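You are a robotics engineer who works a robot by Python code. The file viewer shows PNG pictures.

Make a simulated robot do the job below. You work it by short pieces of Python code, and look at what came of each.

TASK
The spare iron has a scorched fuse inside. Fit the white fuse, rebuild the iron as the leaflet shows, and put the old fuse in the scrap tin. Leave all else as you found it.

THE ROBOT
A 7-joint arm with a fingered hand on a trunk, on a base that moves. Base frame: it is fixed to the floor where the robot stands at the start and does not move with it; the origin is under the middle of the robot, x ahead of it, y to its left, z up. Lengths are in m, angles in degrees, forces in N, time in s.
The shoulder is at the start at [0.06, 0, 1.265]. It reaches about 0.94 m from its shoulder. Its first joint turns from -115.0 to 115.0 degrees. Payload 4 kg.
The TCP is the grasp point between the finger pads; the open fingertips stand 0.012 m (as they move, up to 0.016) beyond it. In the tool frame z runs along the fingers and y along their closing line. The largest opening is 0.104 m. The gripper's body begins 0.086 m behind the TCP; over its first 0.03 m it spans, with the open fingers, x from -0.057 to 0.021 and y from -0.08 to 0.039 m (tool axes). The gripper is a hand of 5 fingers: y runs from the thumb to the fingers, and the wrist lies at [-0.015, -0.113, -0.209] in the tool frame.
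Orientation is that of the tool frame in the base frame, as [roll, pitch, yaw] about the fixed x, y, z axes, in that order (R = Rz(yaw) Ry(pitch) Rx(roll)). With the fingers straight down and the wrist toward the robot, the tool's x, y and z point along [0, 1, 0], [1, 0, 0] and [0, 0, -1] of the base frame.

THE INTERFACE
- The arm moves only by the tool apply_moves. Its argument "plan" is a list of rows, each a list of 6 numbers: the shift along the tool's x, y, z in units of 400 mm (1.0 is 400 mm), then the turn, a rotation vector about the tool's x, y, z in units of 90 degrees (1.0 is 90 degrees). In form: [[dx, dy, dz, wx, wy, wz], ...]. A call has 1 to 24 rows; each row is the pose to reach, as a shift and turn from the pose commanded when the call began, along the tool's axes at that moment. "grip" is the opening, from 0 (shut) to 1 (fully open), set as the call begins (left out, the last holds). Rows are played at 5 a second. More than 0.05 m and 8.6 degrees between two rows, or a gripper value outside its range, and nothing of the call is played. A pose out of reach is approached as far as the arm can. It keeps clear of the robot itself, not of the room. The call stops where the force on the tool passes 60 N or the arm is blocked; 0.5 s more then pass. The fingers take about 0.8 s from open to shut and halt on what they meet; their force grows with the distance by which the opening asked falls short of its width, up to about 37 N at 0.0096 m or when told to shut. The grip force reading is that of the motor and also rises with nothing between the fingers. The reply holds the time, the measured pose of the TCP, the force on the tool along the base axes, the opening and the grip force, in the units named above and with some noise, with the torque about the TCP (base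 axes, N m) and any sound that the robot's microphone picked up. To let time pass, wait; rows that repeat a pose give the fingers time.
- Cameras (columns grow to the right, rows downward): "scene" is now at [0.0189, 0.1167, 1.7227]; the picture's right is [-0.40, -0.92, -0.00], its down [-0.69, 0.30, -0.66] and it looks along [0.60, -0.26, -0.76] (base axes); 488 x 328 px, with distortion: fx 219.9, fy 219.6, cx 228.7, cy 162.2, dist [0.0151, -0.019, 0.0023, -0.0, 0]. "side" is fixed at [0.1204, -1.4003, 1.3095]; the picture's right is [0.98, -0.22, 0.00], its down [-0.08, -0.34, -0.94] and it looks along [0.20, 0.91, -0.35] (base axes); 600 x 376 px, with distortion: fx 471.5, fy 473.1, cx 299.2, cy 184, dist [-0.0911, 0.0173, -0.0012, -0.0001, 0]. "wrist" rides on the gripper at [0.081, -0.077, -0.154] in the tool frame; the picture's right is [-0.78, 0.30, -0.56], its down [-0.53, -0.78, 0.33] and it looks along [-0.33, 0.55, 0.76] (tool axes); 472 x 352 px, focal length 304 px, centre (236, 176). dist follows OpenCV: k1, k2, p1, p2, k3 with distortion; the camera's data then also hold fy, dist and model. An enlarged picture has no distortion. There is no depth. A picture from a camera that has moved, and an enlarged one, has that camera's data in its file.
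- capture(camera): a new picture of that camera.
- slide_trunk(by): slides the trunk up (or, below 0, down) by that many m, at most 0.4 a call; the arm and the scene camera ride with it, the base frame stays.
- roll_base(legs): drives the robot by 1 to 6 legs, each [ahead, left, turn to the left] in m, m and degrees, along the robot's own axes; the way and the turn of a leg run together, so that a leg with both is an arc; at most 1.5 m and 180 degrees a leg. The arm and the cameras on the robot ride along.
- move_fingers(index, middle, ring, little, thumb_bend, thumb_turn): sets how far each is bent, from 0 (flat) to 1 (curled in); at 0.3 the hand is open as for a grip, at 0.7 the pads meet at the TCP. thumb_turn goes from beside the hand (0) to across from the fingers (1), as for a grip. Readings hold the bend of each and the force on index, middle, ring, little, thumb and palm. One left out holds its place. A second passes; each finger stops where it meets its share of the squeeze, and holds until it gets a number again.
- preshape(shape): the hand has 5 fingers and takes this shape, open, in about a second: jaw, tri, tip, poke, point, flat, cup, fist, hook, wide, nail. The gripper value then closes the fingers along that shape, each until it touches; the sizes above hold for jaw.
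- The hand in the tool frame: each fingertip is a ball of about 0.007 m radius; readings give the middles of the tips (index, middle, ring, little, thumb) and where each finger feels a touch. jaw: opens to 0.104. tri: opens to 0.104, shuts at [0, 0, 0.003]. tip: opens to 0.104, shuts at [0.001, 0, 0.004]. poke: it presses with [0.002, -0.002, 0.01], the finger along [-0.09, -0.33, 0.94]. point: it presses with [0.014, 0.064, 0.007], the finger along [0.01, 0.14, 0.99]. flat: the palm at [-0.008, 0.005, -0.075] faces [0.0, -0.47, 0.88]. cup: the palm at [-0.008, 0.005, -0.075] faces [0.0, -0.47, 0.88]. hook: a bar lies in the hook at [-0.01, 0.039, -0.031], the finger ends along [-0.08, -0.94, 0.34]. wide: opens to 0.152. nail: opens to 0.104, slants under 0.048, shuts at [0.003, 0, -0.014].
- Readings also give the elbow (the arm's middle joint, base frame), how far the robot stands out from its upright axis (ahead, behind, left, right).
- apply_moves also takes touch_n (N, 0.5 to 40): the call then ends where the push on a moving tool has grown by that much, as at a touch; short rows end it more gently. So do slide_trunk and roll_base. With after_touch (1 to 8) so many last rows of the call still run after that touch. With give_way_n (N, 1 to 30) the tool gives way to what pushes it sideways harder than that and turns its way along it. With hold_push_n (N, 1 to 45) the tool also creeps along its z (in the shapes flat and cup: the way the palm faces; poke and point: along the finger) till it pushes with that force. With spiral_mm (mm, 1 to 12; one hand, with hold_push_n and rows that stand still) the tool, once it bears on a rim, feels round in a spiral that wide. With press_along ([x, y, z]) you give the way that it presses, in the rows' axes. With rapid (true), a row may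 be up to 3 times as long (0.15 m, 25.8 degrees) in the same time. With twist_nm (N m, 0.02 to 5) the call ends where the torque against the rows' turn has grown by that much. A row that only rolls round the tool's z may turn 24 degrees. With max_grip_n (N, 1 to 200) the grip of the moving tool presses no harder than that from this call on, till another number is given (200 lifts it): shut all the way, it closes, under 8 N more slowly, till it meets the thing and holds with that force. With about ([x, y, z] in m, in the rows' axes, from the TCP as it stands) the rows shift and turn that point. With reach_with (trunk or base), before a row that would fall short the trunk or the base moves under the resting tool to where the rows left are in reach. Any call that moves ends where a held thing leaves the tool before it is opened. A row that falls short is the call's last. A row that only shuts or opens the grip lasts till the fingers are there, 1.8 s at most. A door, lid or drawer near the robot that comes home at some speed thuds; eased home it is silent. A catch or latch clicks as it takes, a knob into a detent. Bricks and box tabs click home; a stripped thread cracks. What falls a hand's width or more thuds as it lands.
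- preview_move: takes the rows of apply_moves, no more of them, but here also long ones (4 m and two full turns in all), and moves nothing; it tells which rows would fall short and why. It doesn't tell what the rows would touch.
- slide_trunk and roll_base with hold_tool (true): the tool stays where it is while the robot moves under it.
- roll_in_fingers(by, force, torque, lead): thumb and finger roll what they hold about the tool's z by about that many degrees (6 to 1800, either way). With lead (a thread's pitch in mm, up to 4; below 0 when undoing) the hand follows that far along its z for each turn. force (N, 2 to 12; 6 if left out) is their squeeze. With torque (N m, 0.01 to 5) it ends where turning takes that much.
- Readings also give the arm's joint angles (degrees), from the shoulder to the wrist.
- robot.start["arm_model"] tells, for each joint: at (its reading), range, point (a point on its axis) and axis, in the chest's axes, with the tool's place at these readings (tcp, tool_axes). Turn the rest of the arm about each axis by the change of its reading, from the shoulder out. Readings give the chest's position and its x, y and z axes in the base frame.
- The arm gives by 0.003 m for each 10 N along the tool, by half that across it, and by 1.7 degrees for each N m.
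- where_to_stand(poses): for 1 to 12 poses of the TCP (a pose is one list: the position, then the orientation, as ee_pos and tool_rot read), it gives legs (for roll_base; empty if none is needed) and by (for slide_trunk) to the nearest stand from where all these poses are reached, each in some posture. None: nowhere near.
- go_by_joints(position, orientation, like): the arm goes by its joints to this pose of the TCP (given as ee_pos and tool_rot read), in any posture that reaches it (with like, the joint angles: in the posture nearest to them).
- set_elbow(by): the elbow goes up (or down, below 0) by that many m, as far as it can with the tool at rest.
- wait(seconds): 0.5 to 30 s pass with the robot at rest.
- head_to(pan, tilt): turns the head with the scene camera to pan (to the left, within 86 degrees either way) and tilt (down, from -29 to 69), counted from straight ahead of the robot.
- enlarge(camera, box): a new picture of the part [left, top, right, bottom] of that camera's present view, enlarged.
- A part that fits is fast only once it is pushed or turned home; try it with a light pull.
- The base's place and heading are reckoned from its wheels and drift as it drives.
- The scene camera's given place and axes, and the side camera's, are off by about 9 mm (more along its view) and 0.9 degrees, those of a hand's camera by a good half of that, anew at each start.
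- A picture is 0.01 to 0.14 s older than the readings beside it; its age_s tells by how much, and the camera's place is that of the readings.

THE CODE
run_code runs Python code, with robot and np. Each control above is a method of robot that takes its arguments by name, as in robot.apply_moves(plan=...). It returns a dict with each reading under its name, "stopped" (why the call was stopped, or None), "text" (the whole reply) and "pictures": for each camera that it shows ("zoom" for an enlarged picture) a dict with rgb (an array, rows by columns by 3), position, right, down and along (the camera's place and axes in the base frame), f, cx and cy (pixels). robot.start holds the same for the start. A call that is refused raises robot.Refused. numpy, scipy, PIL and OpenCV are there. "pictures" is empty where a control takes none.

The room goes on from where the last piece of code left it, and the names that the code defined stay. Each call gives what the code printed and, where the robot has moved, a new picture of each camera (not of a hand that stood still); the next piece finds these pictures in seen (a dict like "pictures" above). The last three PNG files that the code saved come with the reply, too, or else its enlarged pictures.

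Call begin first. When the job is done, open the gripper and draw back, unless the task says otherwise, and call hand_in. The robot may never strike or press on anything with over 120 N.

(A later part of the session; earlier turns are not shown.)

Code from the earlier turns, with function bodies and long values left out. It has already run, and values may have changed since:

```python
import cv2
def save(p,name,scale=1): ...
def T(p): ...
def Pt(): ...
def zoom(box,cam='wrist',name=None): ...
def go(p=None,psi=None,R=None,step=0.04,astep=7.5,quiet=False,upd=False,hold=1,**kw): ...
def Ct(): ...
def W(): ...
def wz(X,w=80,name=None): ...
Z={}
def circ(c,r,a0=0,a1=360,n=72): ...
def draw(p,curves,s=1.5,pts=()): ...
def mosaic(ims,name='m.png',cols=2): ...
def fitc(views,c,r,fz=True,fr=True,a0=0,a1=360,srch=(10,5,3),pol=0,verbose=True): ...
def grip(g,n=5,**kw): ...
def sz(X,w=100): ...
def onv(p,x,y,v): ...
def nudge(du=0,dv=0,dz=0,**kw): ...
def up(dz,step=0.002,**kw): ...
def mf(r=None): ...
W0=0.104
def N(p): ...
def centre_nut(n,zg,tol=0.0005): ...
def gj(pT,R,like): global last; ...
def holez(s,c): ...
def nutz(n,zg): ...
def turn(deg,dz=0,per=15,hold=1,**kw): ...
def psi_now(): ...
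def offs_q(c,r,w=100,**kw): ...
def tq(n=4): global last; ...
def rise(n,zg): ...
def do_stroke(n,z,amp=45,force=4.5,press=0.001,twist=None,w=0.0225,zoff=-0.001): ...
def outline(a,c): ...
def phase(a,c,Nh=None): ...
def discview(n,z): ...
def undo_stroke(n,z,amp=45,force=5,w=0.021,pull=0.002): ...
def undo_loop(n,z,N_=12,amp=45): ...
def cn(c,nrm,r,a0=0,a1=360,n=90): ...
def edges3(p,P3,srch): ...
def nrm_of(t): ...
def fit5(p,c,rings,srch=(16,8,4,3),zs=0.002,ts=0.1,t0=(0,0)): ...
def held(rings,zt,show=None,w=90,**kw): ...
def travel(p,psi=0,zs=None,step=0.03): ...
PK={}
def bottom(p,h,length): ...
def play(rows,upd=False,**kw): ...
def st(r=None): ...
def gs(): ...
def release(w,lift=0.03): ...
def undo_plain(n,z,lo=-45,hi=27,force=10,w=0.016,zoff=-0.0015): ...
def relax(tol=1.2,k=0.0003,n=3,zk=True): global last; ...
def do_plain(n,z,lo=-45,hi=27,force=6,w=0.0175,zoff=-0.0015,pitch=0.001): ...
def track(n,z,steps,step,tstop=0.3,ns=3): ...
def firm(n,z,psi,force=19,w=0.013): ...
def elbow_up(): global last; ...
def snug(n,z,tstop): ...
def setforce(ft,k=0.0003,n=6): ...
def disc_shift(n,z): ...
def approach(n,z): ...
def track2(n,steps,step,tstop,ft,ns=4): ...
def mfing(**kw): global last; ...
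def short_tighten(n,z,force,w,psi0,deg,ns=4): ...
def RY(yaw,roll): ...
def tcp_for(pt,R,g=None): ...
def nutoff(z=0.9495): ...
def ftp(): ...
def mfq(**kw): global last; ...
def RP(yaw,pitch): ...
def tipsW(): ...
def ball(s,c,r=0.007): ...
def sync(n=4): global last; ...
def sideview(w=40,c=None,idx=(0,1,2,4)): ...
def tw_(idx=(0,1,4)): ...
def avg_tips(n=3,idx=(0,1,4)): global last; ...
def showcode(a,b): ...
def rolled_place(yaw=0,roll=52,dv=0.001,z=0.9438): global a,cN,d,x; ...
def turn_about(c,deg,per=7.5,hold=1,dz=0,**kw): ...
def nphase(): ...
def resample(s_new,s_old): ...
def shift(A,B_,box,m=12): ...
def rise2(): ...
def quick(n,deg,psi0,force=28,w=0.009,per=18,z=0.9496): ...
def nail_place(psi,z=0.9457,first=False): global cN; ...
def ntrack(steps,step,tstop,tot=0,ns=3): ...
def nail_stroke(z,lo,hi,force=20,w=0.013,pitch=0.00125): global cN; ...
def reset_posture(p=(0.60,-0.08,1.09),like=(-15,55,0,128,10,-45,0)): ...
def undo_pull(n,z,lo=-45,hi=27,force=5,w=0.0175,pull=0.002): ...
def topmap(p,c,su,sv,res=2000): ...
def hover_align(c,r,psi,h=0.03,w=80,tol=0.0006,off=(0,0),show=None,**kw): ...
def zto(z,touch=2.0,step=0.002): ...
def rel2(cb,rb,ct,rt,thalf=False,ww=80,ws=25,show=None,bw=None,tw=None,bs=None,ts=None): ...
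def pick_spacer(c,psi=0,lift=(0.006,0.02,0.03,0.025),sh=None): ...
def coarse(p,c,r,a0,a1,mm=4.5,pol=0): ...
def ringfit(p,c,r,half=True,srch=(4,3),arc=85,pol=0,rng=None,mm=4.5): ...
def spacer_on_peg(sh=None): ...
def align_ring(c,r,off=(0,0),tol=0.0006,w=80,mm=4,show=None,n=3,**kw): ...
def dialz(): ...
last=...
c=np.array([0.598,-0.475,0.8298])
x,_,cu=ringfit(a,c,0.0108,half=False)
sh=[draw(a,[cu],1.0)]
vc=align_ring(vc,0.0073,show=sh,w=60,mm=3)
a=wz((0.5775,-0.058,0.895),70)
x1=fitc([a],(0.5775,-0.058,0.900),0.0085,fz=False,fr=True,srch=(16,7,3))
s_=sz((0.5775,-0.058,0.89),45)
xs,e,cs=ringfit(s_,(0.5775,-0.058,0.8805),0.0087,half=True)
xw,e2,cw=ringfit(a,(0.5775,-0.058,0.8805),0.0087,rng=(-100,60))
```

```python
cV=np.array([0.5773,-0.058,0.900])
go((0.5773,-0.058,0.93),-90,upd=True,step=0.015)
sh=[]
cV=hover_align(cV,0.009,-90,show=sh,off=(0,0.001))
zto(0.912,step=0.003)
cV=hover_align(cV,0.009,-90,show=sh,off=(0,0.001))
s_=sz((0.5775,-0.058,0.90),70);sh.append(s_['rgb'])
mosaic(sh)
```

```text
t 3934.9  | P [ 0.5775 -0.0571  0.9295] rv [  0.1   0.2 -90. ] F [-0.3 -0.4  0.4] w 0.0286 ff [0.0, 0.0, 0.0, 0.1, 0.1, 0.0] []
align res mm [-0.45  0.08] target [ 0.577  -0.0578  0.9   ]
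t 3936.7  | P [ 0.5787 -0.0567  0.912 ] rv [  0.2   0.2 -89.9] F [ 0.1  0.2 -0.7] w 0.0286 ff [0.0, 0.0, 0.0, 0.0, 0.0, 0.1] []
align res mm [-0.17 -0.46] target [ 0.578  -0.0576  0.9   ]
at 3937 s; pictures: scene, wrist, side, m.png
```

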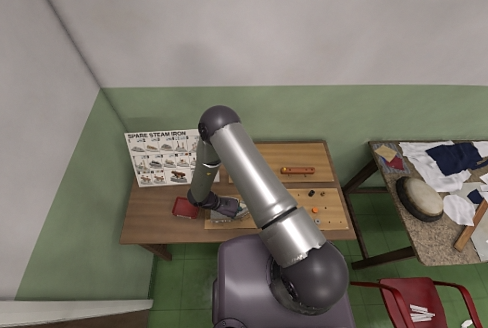

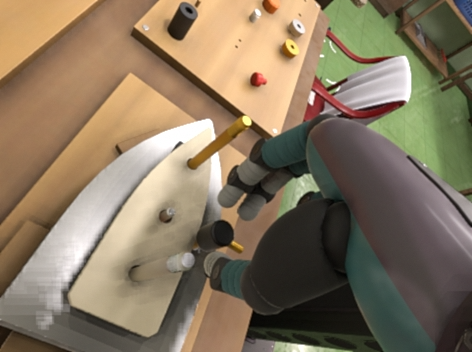

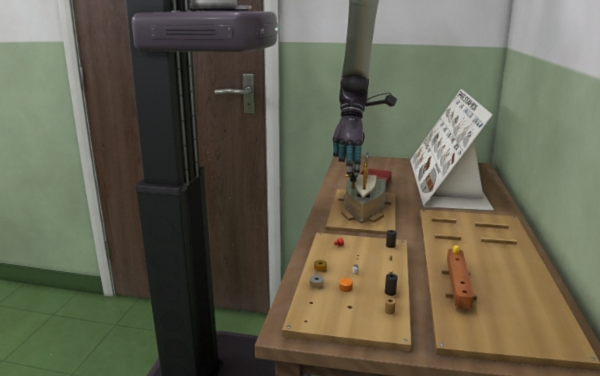

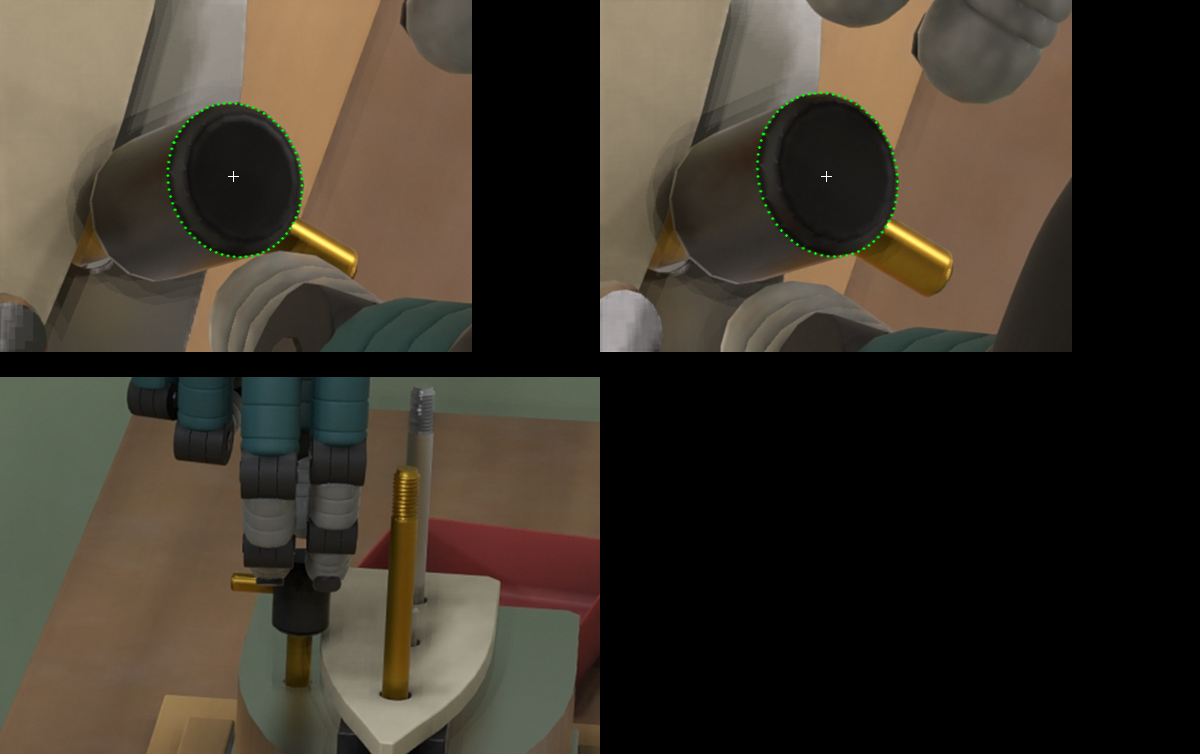

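```python
nudge(-0.0004,-0.0003,0)
zto(0.8955,step=0.003)
grip(0.018/W0,n=4,max_grip_n=5);gs()
grip(0.012/W0,n=5);gs()
a=wz(cV-[0,0,0.005],90);s_=sz((0.5775,-0.058,0.89),60)
mosaic([a['rgb'],s_['rgb']])
```

```text
t 3939.2  | P [ 0.5772 -0.0573  0.8968] rv [  0.2   0.2 -89.9] F [-0.2 -0.3 -0.3] w 0.0286 ff [0.0, 0.0, 0.0, 0.0, 0.0, 0.0] []
w 0.0166 ff [0.0, 0.0, 0.0, 0.0, 0.0, 0.0] F [-0.22  0.17 -0.18] [[8.0, 15.6, 3.5], [-8.7, 15.6, 4.4], [0.7, -16.8, 2.8]]
w 0.0143 ff [1.2, 0.3, 0.1, 0.0, 2.0, 0.0] F [0.21 0.49 0.2 ] [[9.3, 14.3, 3.9], [-8.5, 14.4, 3.0], [-0.2, -14.0, 3.3]]
at 3943 s; pictures: scene, wrist, side, m.png
```

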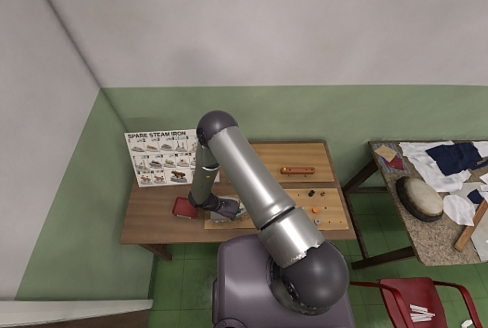

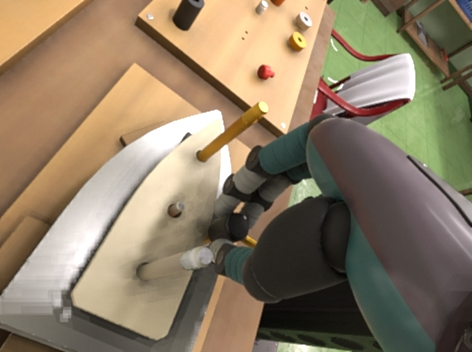

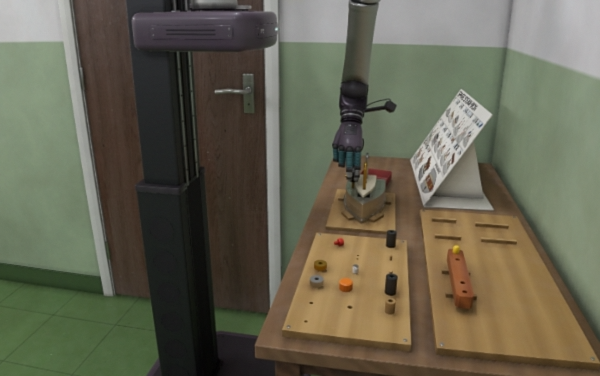

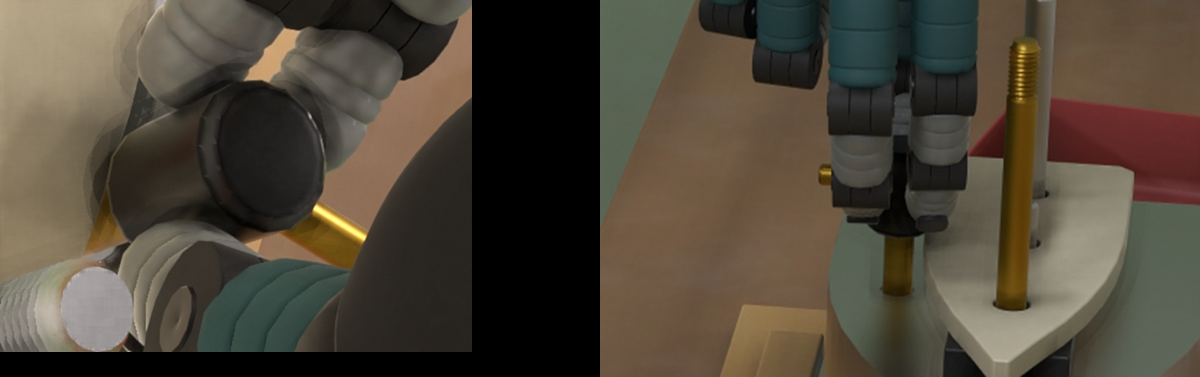

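```python
grip(0.0075/W0,n=6,max_grip_n=10);gs()
PV0=Pt().copy();print(PV0,Ct())
Z['valve_grip']=wz(cV-[0,0,0.005],90)
for k in range(4):
    r=up(0.0015,step=0.0005);print(k,Pt()-PV0,mf(),last['finger forces'],r.get('heard'))
    if r.get('heard') : break
a=wz(cV-[0,0,0.005],90);s_=sz((0.5775,-0.058,0.89),60)
mosaic([a['rgb'],s_['rgb']])
```

```text
w 0.0129 ff [3.6, 1.8, 0.1, 0.1, 6.4, 0.1] F [0.08 1.   0.14] [[9.2, 13.0, 3.3], [-9.6, 13.1, 3.3], [0.0, -13.0, 3.7]]
[ 0.5772 -0.0569  0.8954] [ 0.577  -0.0581  0.8956]
0 [ 0.0006 -0.0005  0.    ] [ 0.1   1.15 -3.03] [5.1, 3.2, 0.0, 0.1, 8.1, 0.1] None
1 [ 0.0006 -0.0003  0.0005] [ 0.27  0.87 -6.29] [4.9, 3.3, 0.0, 0.0, 7.4, 0.0] None
2 [-0.0004 -0.0004  0.0042] [ 0.23  0.86 -8.7 ] [5.0, 3.5, 0.0, 0.0, 7.1, 0.1] None
3 [ 0.0002 -0.0003  0.0026] [-0.07  0.38 -9.23] [4.8, 3.6, 0.0, 0.0, 6.9, 0.0] None
at 3949 s; pictures: scene, wrist, side, m.png
```

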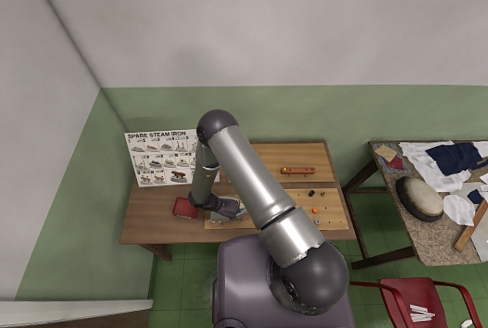

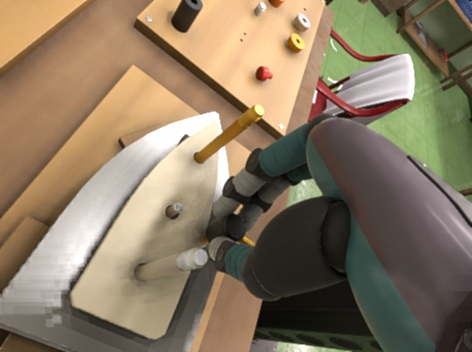

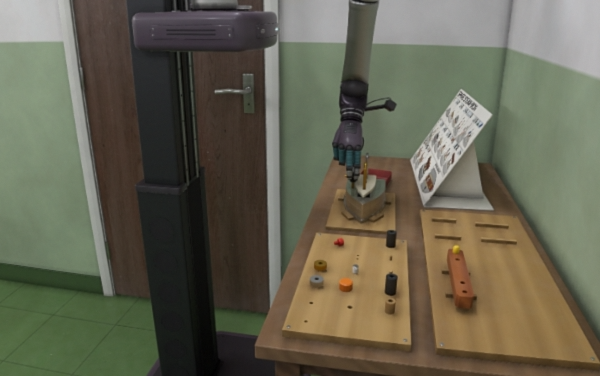

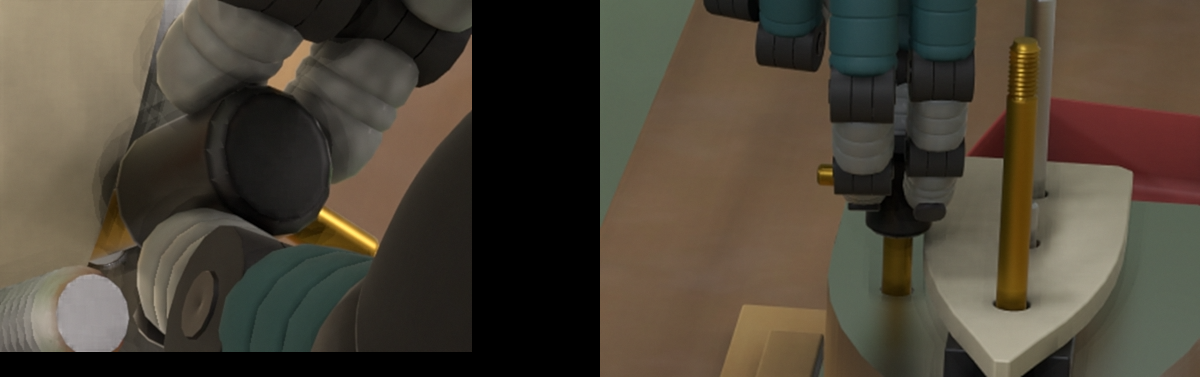

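```python
nudge(0,0,-0.003,hold=3);print(mf())
grip(0.022/W0,n=5);gs()
print([k for k in Z.keys()])
import glob,os
print(sorted(glob.glob('*.png')))
```

```text
[-0.27  0.61 -0.98]
w 0.0214 ff [0.0, 0.1, 0.1, 0.0, 0.0, 0.0] F [-0.08  0.11 -0.1 ] [[8.8, 17.5, 3.8], [-9.1, 17.7, 4.3], [0.2, -19.1, 2.9]]
['i0', 'i0z', 'i1', 'i1z', 's_h3', 's_h4', 's_h5', 's_h1', 's_h2', 's_sock', 's_iron', 'y0', 's1', 'y1', 'orig_side', 'nuts0', 'disc_brass', 'disc_steel', 'brk0', 'handle_home', 'stack1', 'stack1_full', 'stack_side', 'dial_home', 'valve_home', 'valve_grip']
['a.png', 'b.png', 'c.png', 'm.png', 's.png', 'sc.png', 't.png', 'w.png']
at 3952 s; pictures: scene, wrist, side
```

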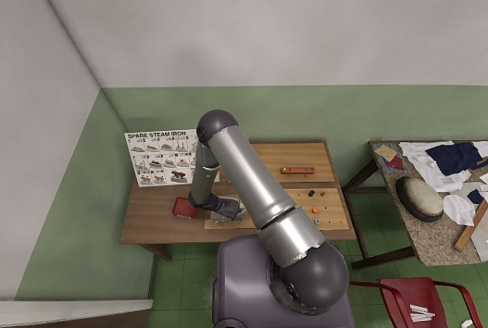

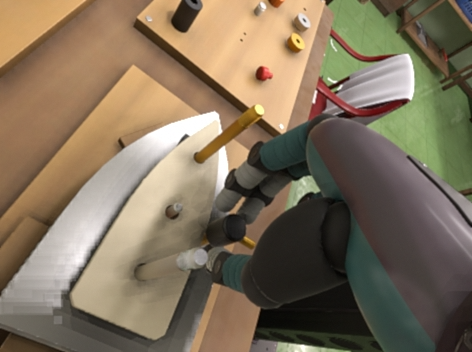

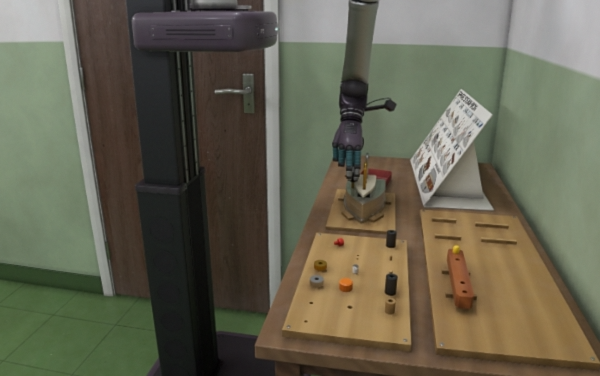

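```python
q=zoom([120,125,205,190],'scene')
save(q,'a.png',2)
q=zoom([410,80,500,210],'side');save(q,'b.png',2)
```

```text
at 3952 s; pictures: a.png, b.png
```

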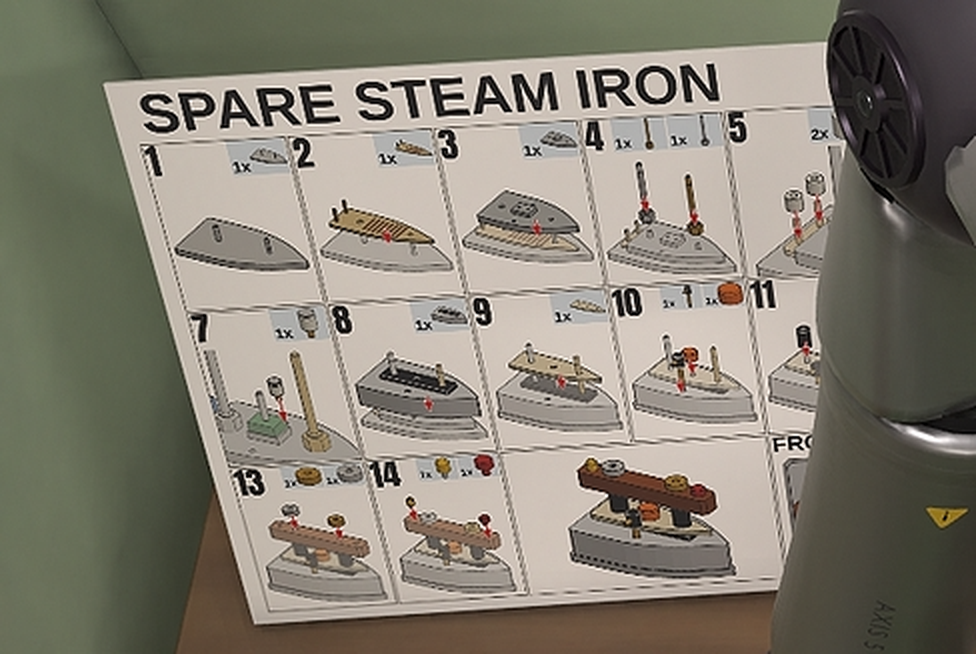

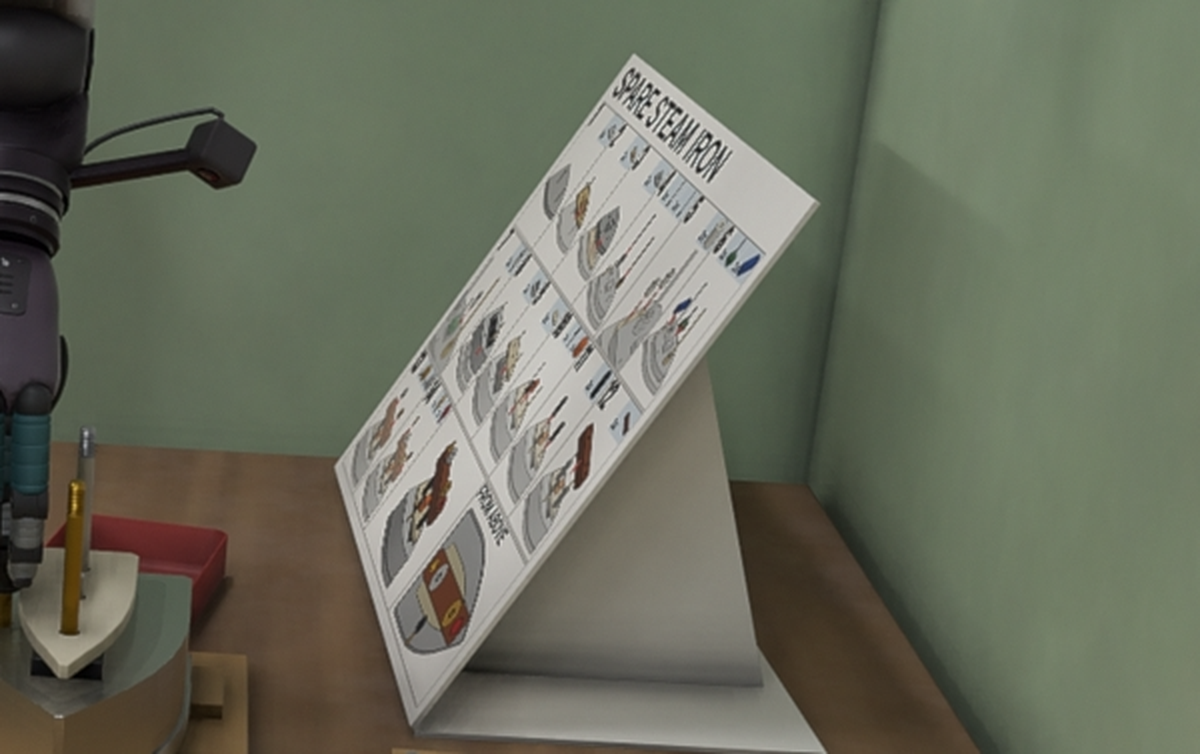

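```python
go((0.5772,-0.0578,0.893),-90,step=0.002,hold=2)
grip(0.014/W0,n=4,max_grip_n=10);grip(0.0075/W0,n=5);gs()
grip(0.003/W0,n=5,max_grip_n=18);gs()
t0=tq();print(t0,Pt(),Ct())
Z['vg2']=wz(cV-[0,0,0.005],90)
for d in (3,3):
    turn(d,hold=3);print(psi_now(),tq()-t0,mf(),last.get('heard'))
a=wz(cV-[0,0,0.005],90);s_=sz((0.5775,-0.058,0.89),60)
mosaic([Z['vg2']['rgb'],a['rgb'],s_['rgb']])
```

```text
t 3953.3  | P [ 0.5768 -0.057   0.8926] rv [  0.2   0.2 -89.9] F [ 0.3 -0.2 -1. ] w 0.0214 ff [0.1, 0.0, 0.0, 0.1, 0.0, 0.0] []
w 0.0124 ff [2.9, 2.6, 0.0, 0.0, 6.6, 0.0] F [-0.23  0.72  0.72] [[8.6, 13.2, 3.7], [-9.1, 13.3, 2.7], [-0.4, -11.5, 2.7]]
w 0.0114 ff [7.6, 8.7, 0.0, 0.1, 15.7, 0.0] F [-0.04  1.1   0.09] [[9.1, 12.3, 3.3], [-9.1, 13.3, 2.7], [-0.4, -11.0, 2.5]]
[-0.018  0.022 -0.015] [ 0.5765 -0.0568  0.8927] [ 0.5772 -0.0578  0.893 ]
-87.0 [ 0.022  0.001 -0.003] [-0.24  0.3  -0.26] None
-84.0 [-0.015  0.01   0.015] [-0.67  0.37  0.31] None
at 3964 s; pictures: scene, wrist, side, m.png
```

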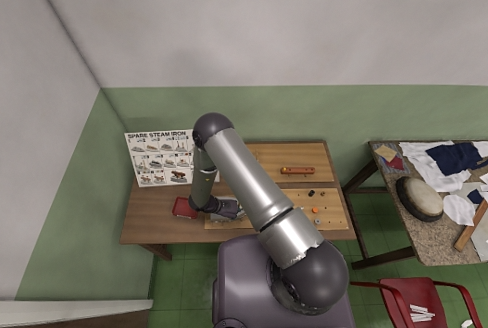

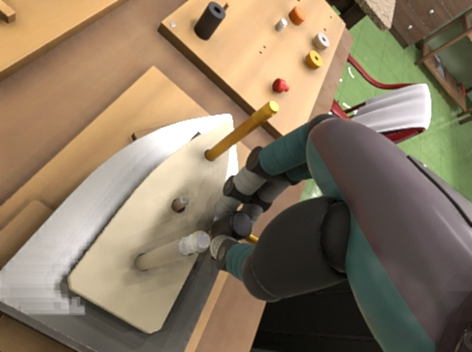

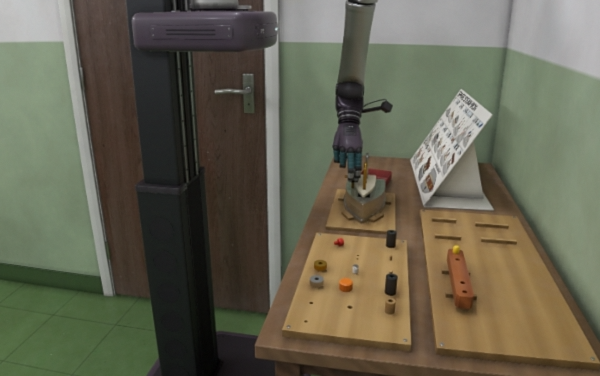

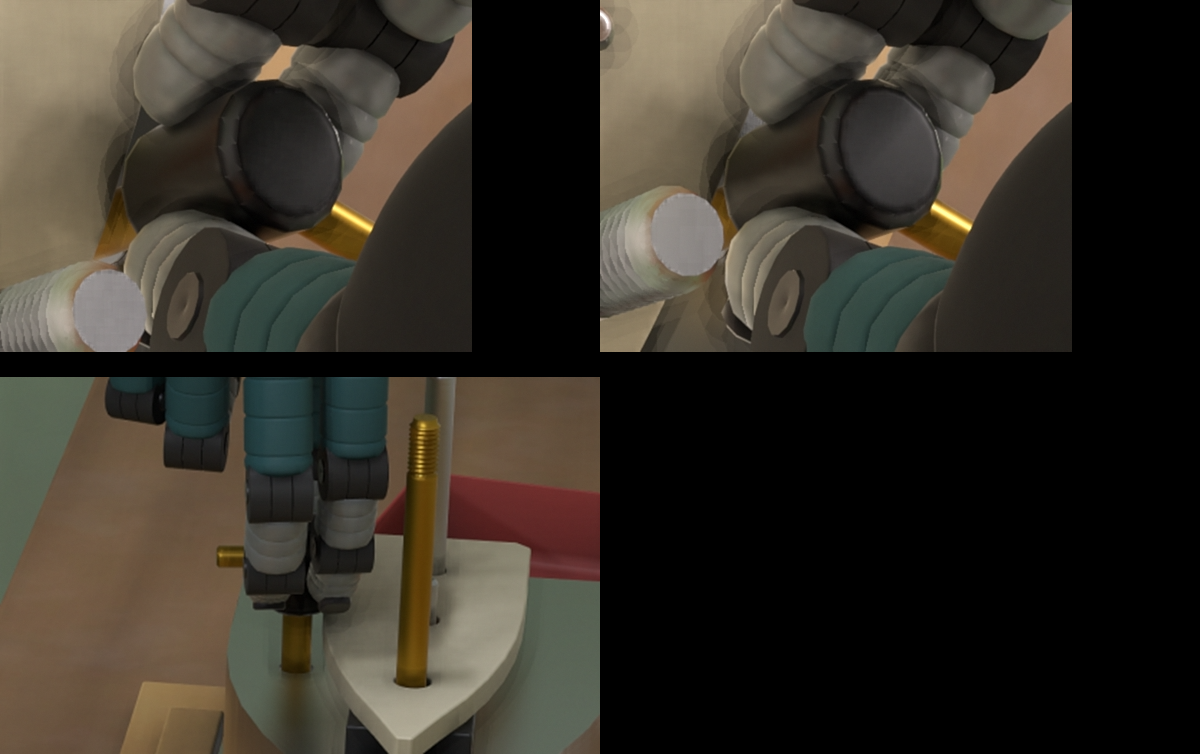

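```python
ims=[]
for d in (-3,-3,-3,-3,-3):
    turn(d,hold=3);t=tq(6)-t0;print(psi_now(),t,mf(),last.get('heard'))
    ims.append(wz(cV-[0,0,0.005],90)['rgb'])
    if abs(t[2])>0.05: break
mosaic(ims,cols=3)
```

```text
-87.0 [ 0.026 -0.02   0.032] [-0.19  0.08 -0.26] None
-90.0 [-0.005 -0.032  0.027] [-0.22  0.43 -0.02] None
-93.0 [ 0.03  -0.026  0.025] [ 0.19 -0.08 -0.24] None
-96.00000000000001 [ 0.021 -0.021  0.015] [-0.27  0.23 -0.37] None
-99.0 [-0.019 -0.025  0.035] [ 0.27 -0.69  0.57] None
at 3981 s; pictures: scene, wrist, side, m.png
```

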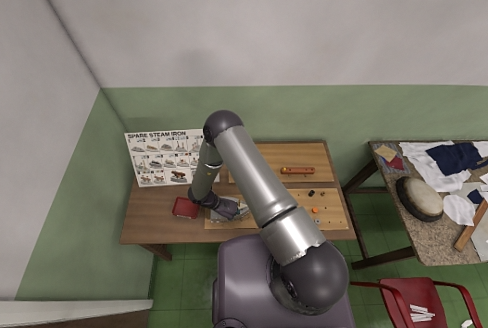

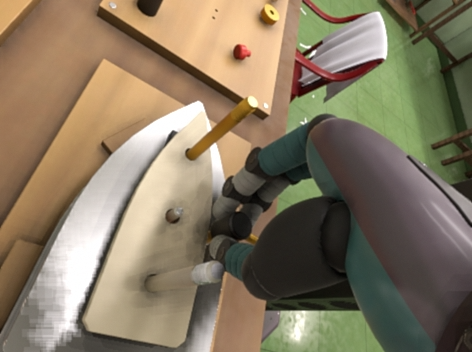

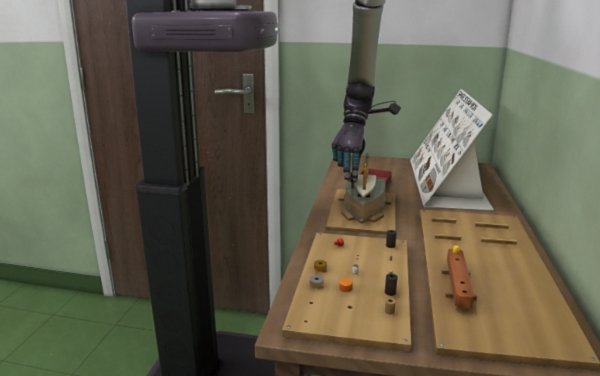

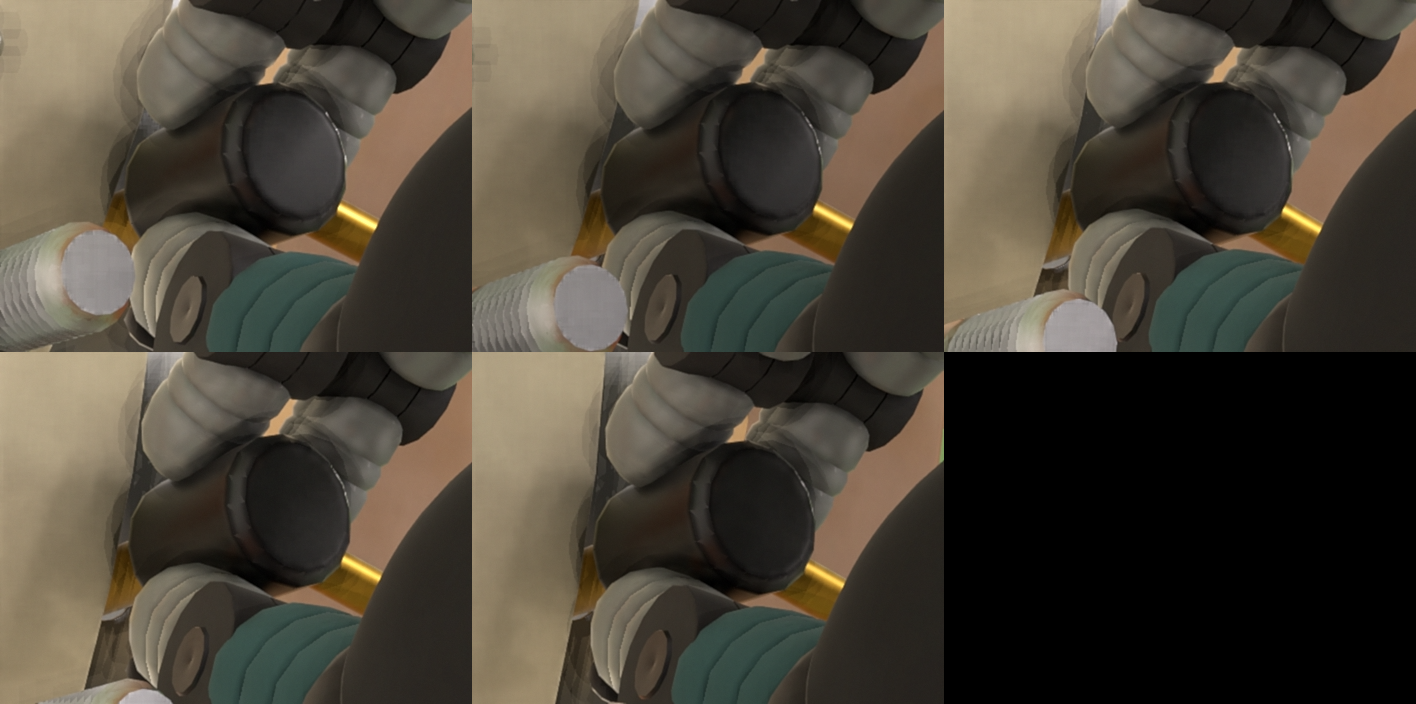

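```python
turn(9,hold=3);print(psi_now(),mf())
PV0=Pt().copy();s0=sz((0.595,-0.08,0.88),90)
for k in range(6):
    r=up(0.0013,step=0.0005);print(k,Pt()-PV0,mf(),last['finger forces'],r.get('heard'))
    if r.get('heard') or (mf() is not None and mf()[2]<-14): break
a=wz(cV-[0,0,0.005],90);s_=sz((0.595,-0.08,0.88),90)
mosaic([s0['rgb'],s_['rgb'],a['rgb']])
```

```text
-90.0 [ 0.02 -0.41  0.03]
0 [-0.0001  0.0001  0.0001] [-0.02 -0.17 -0.15] [8.0, 10.7, 0.0, 0.0, 14.5, 0.0] None
1 [-0.0002  0.0013  0.001 ] [ 0.61  0.36 -3.23] [7.4, 11.6, 0.0, 0.0, 15.1, 0.1] None
2 [-0.0001  0.0014  0.0014] [ 0.67 -0.1  -6.15] [6.8, 9.8, 0.0, 0.1, 14.0, 0.1] None
3 [0.0011 0.     0.0018] [ 0.29  0.65 -9.31] [6.9, 9.2, 0.0, 0.0, 13.4, 0.1] None
4 [0.0013 0.0005 0.003 ] [  0.5    0.66 -10.53] [7.2, 8.8, 0.0, 0.1, 13.3, 0.0] None
5 [0.0002 0.0004 0.0049] [  0.3    0.26 -10.13] [7.4, 8.9, 0.1, 0.0, 13.4, 0.1] None
at 3990 s; pictures: scene, wrist, side, m.png
```

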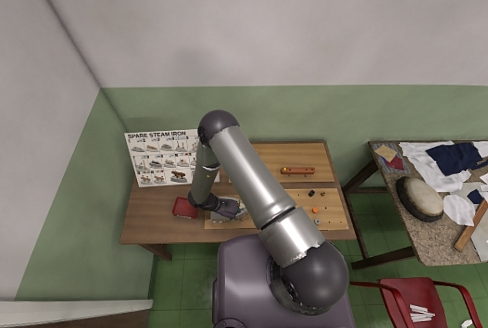

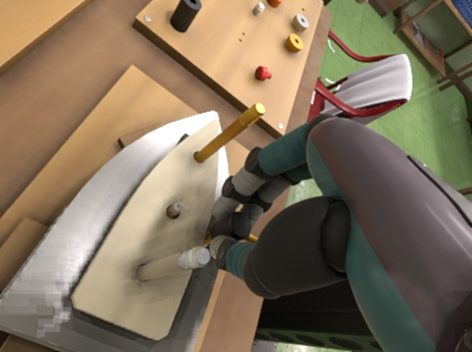

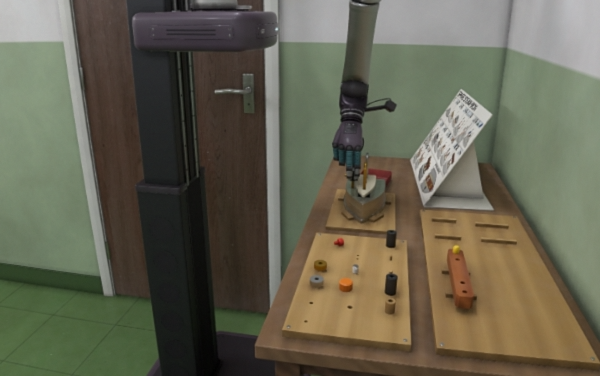

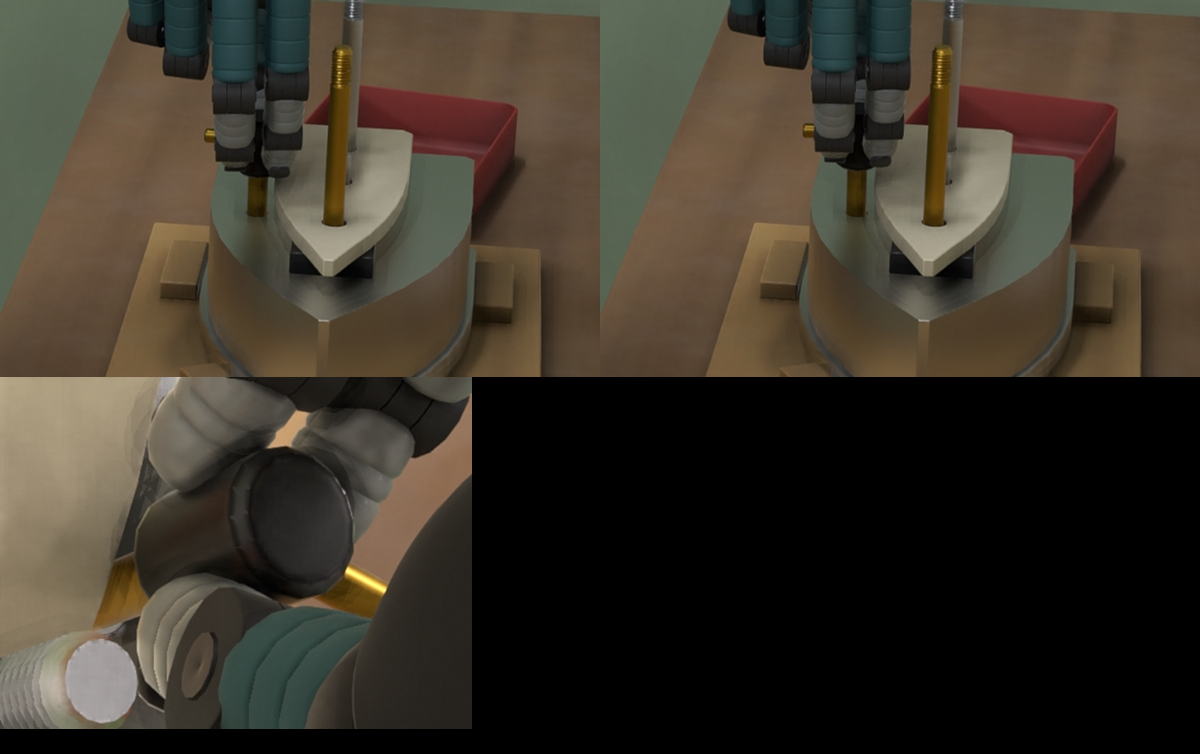

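```python
def flow(a,b,boxes):
    o=[]
    for (x0,y0,x1,y1) in boxes:
        A=cv2.cvtColor(a['rgb'],cv2.COLOR_RGB2GRAY).astype(np.float32);Bq=cv2.cvtColor(b['rgb'],cv2.COLOR_RGB2GRAY).astype(np.float32)
        t=A[y0:y1,x0:x1];m=14
        S=Bq[max(y0-m,0):y1+m,max(x0-m,0):x1+m];r=cv2.matchTemplate(S,t,cv2.TM_CCOEFF_NORMED);j,i=np.unravel_index(r.argmax(),r.shape)
        def pk(v,k): 
            return k+(0.5*(v[k-1]-v[k+1])/(v[k-1]-2*v[k]+v[k+1]) if 0<k<len(v)-1 else 0)
        o.append((round(pk(r[j],i)-(x0-max(x0-m,0)),2),round(pk(r[:,i],j)-(y0-max(y0-m,0)),2)))
    return o
BX=[(325,35,360,90),(290,240,375,285),(190,260,230,340),(450,240,490,340),(240,200,275,225),(198,122,216,148)]
print(flow(s0,s_,BX))
for k in range(4):
    r=up(0.0015,step=0.0005);s_=sz((0.595,-0.08,0.88),90);print(k,Pt()-PV0,mf(),last['finger forces'],r.get('heard'),flow(s0,s_,BX))
    if r.get('heard') or (mf() is not None and mf()[2]<-14): break
    if abs(flow(s0,s_,BX)[2][1])>2.5: break
a=wz(cV-[0,0,0.005],90)
mosaic([s0['rgb'],s_['rgb'],a['rgb']])
```

```text
[(np.float64(0.05), np.float64(-0.01)), (np.float64(-0.0), np.float64(-0.04)), (np.float64(-0.01), np.float64(-0.03)), (np.float64(0.01), np.float64(0.03)), (np.float64(-0.83), np.float64(-0.09)), (np.float64(-1.34), np.float64(-5.08))]
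HEARD pop
0 [0.0004 0.0002 0.0093] [-0.04  0.06 -0.33] [8.0, 10.2, 0.0, 0.0, 15.2, 0.0] pop [(np.float64(0.01), np.float64(-0.0)), (np.float64(0.01), np.float64(0.0)), (np.float64(-0.02), np.float64(-0.01)), (np.float64(-0.01), np.float64(-0.0)), (np.float64(-0.24), np.float64(0.01)), (np.float64(10.22), np.float64(-12.1))]
at 3991 s; pictures: scene, wrist, side, m.png
```

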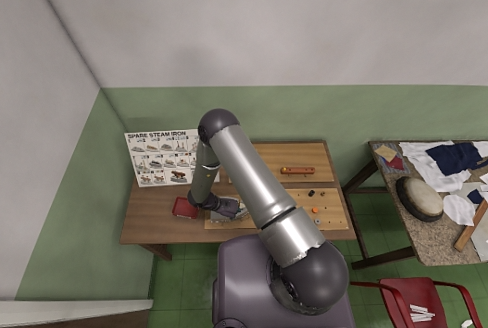

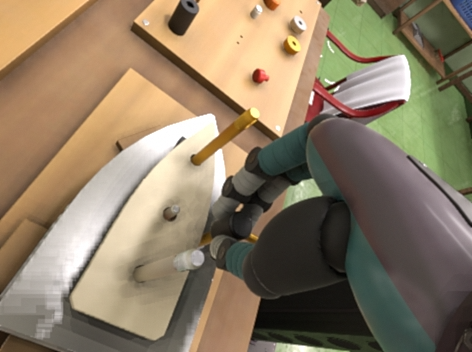

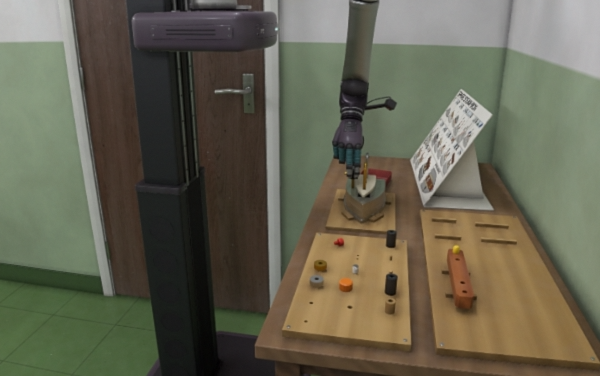

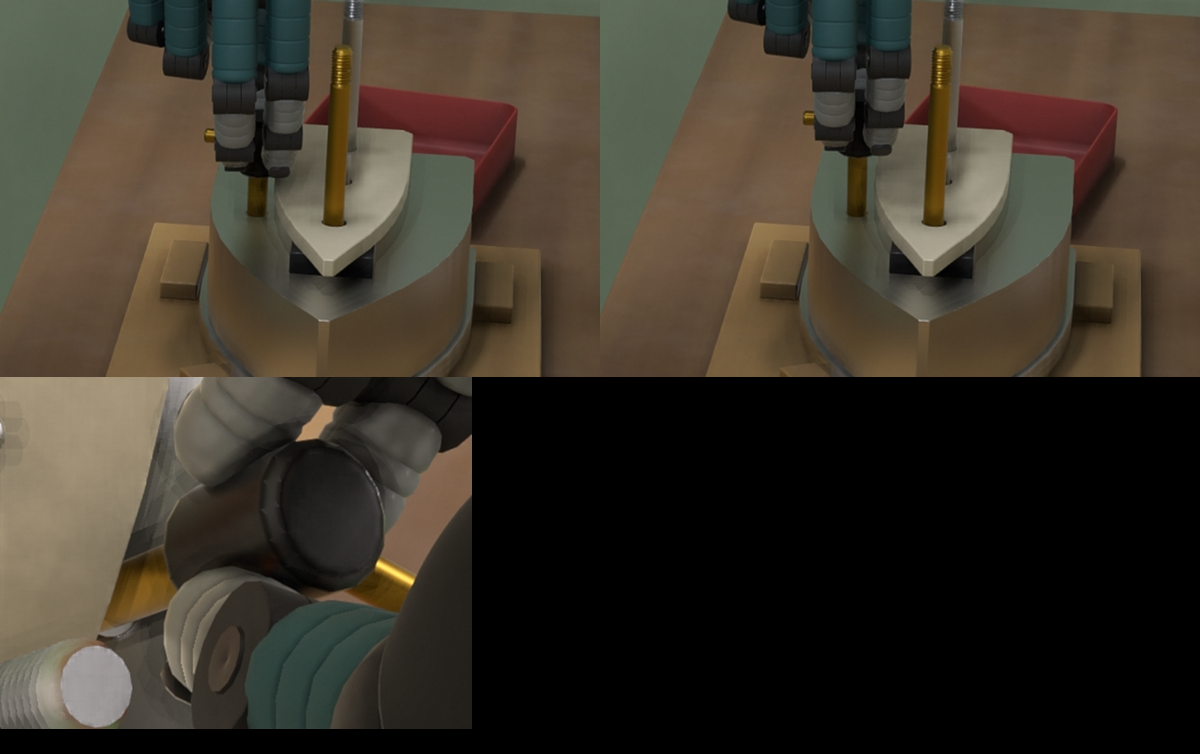

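```python
PV1=Ct().copy();print(PV1,PV0)
for dz in (0.012,0.015,0.018):
    r=up(dz,step=0.002,touch_n=3);print(Pt(),mf())
    if r['stopped']: break
gs()
s_=sz((0.5775,-0.058,0.905),50);a=wz((0.5775,-0.058,0.90),130)
Z['valve_out_side']=s_;Z['valve_out_w']=a
mosaic([cv2.resize(s_['rgb'],None,fx=1.4,fy=1.4),cv2.resize(a['rgb'],None,fx=1.4,fy=1.4)])
```

```text
[ 0.5772 -0.0578  0.9023] [ 0.5772 -0.0572  0.8933]
[ 0.578  -0.0579  0.915 ] [-0.07 -0.2  -0.24]
[ 0.5782 -0.0568  0.9288] [-0.01  0.33 -0.59]
[ 0.5781 -0.0582  0.9483] [-0.02 -0.03 -0.49]
w 0.0123 ff [9.5, 11.7, 0.0, 0.0, 15.4, 0.0] F [-0.02 -0.03 -0.49] [[8.6, 12.5, 3.3], [-8.9, 13.3, 2.7], [-0.7, -10.1, 1.8]]
at 3998 s; pictures: scene, wrist, side, m.png
```

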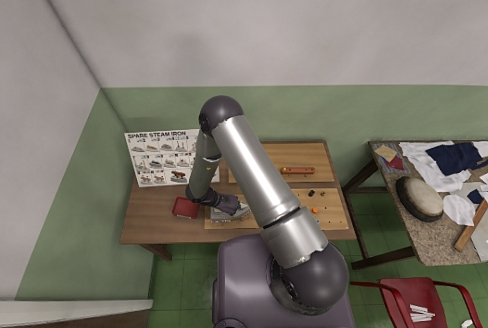

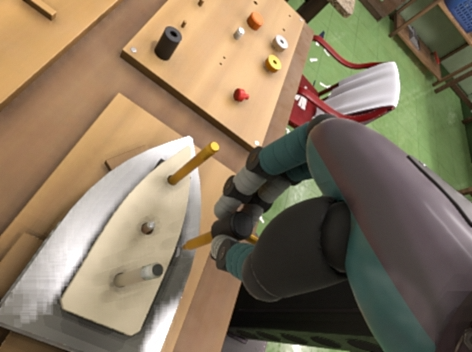

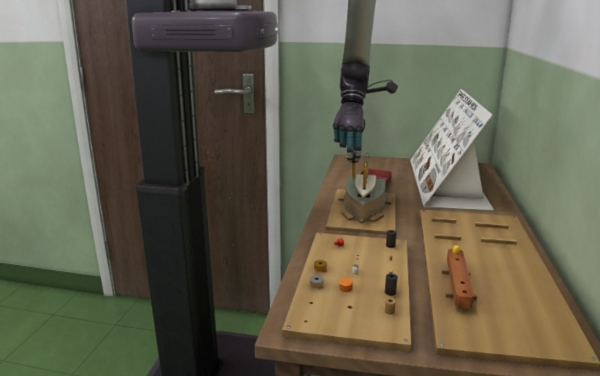

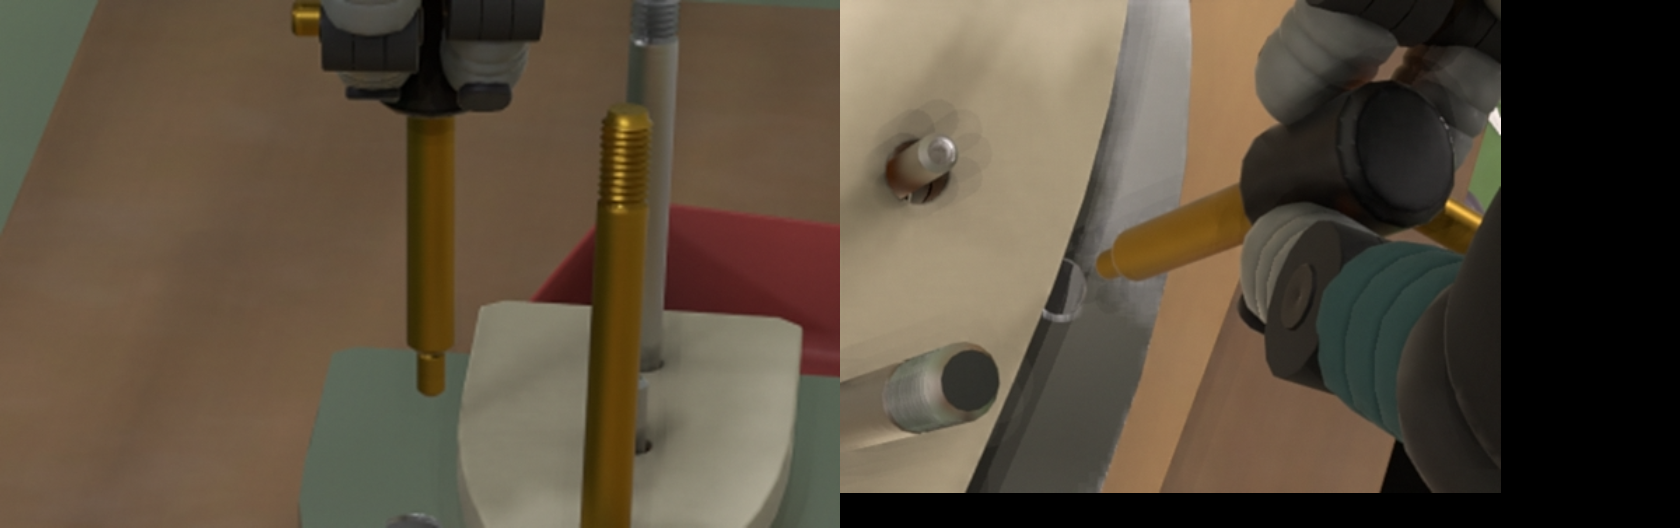

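```python
tb=onv(s_,430/1.4,393/1.4,-0.058);sh_=onv(s_,430/1.4,348/1.4,-0.058);hb=onv(s_,432/1.4,103/1.4,-0.058)
print(tb,sh_,hb,Pt(),tb-Pt())
grip(0.006/W0,n=3,max_grip_n=11);gs()
go((0.565,-0.058,0.96),-90,step=0.006,quiet=True)
go((0.565,-0.058,1.04),-90,step=0.015,quiet=True)
go((0.60,-0.25,1.04),-45,step=0.025,astep=5,upd=True)
go((0.6836,-0.5345,1.0),0,step=0.025,astep=5,upd=True)
go((0.6836,-0.5345,0.93),0,step=0.012,upd=True)
print(last['elbow'] if 'elbow' in last else last.keys());gs()
s_=sz((0.6836,-0.5345,0.86),60);a=wz((0.6836,-0.5345,0.86),110)
mosaic([cv2.resize(s_['rgb'],None,fx=1.4,fy=1.4),cv2.resize(a['rgb'],None,fx=1.4,fy=1.4)])
```

```text
[ 0.5798 -0.058   0.8835] [ 0.5795 -0.058   0.8912] [ 0.5781 -0.058   0.9325] [ 0.5781 -0.0582  0.9483] [ 0.0018  0.0002 -0.0648]
w 0.0118 ff [5.0, 6.4, 0.0, 0.0, 9.4, 0.0] F [-0.33 -0.26 -0.1 ] [[8.6, 12.0, 4.6], [-8.9, 13.3, 2.7], [-0.7, -10.1, 1.8]]
t 4004.2  | P [ 0.6017 -0.2489  1.0405] rv [ -0.1  -0.2 -45. ] F [ 0.3  0.3 -0.6] w 0.0113 ff [5.2, 6.8, 0.0, 0.0, 8.4, 0.0] []
t 4008.0  | P [ 0.6841 -0.5318  1.0017] rv [ 0.1  0.1 -0.4] F [-0.5 -0.  -1.6] w 0.0124 ff [7.0, 9.3, 0.0, 0.0, 8.9, 0.0] []
t 4009.9  | P [ 0.6844 -0.5321  0.9301] rv [-0.   0.1  0.1] F [-0.7  0.1 -0.6] w 0.012 ff [5.9, 6.5, 0.0, 0.1, 8.1, 0.0] []
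[0.3196, -0.6141, 1.4692]
w 0.012 ff [5.9, 6.5, 0.0, 0.1, 8.1, 0.0] F None [[8.1, 11.9, 3.7], [-9.1, 12.8, 3.0], [0.5, -11.5, 2.0]]
at 4010 s; pictures: scene, wrist, side, m.png
```

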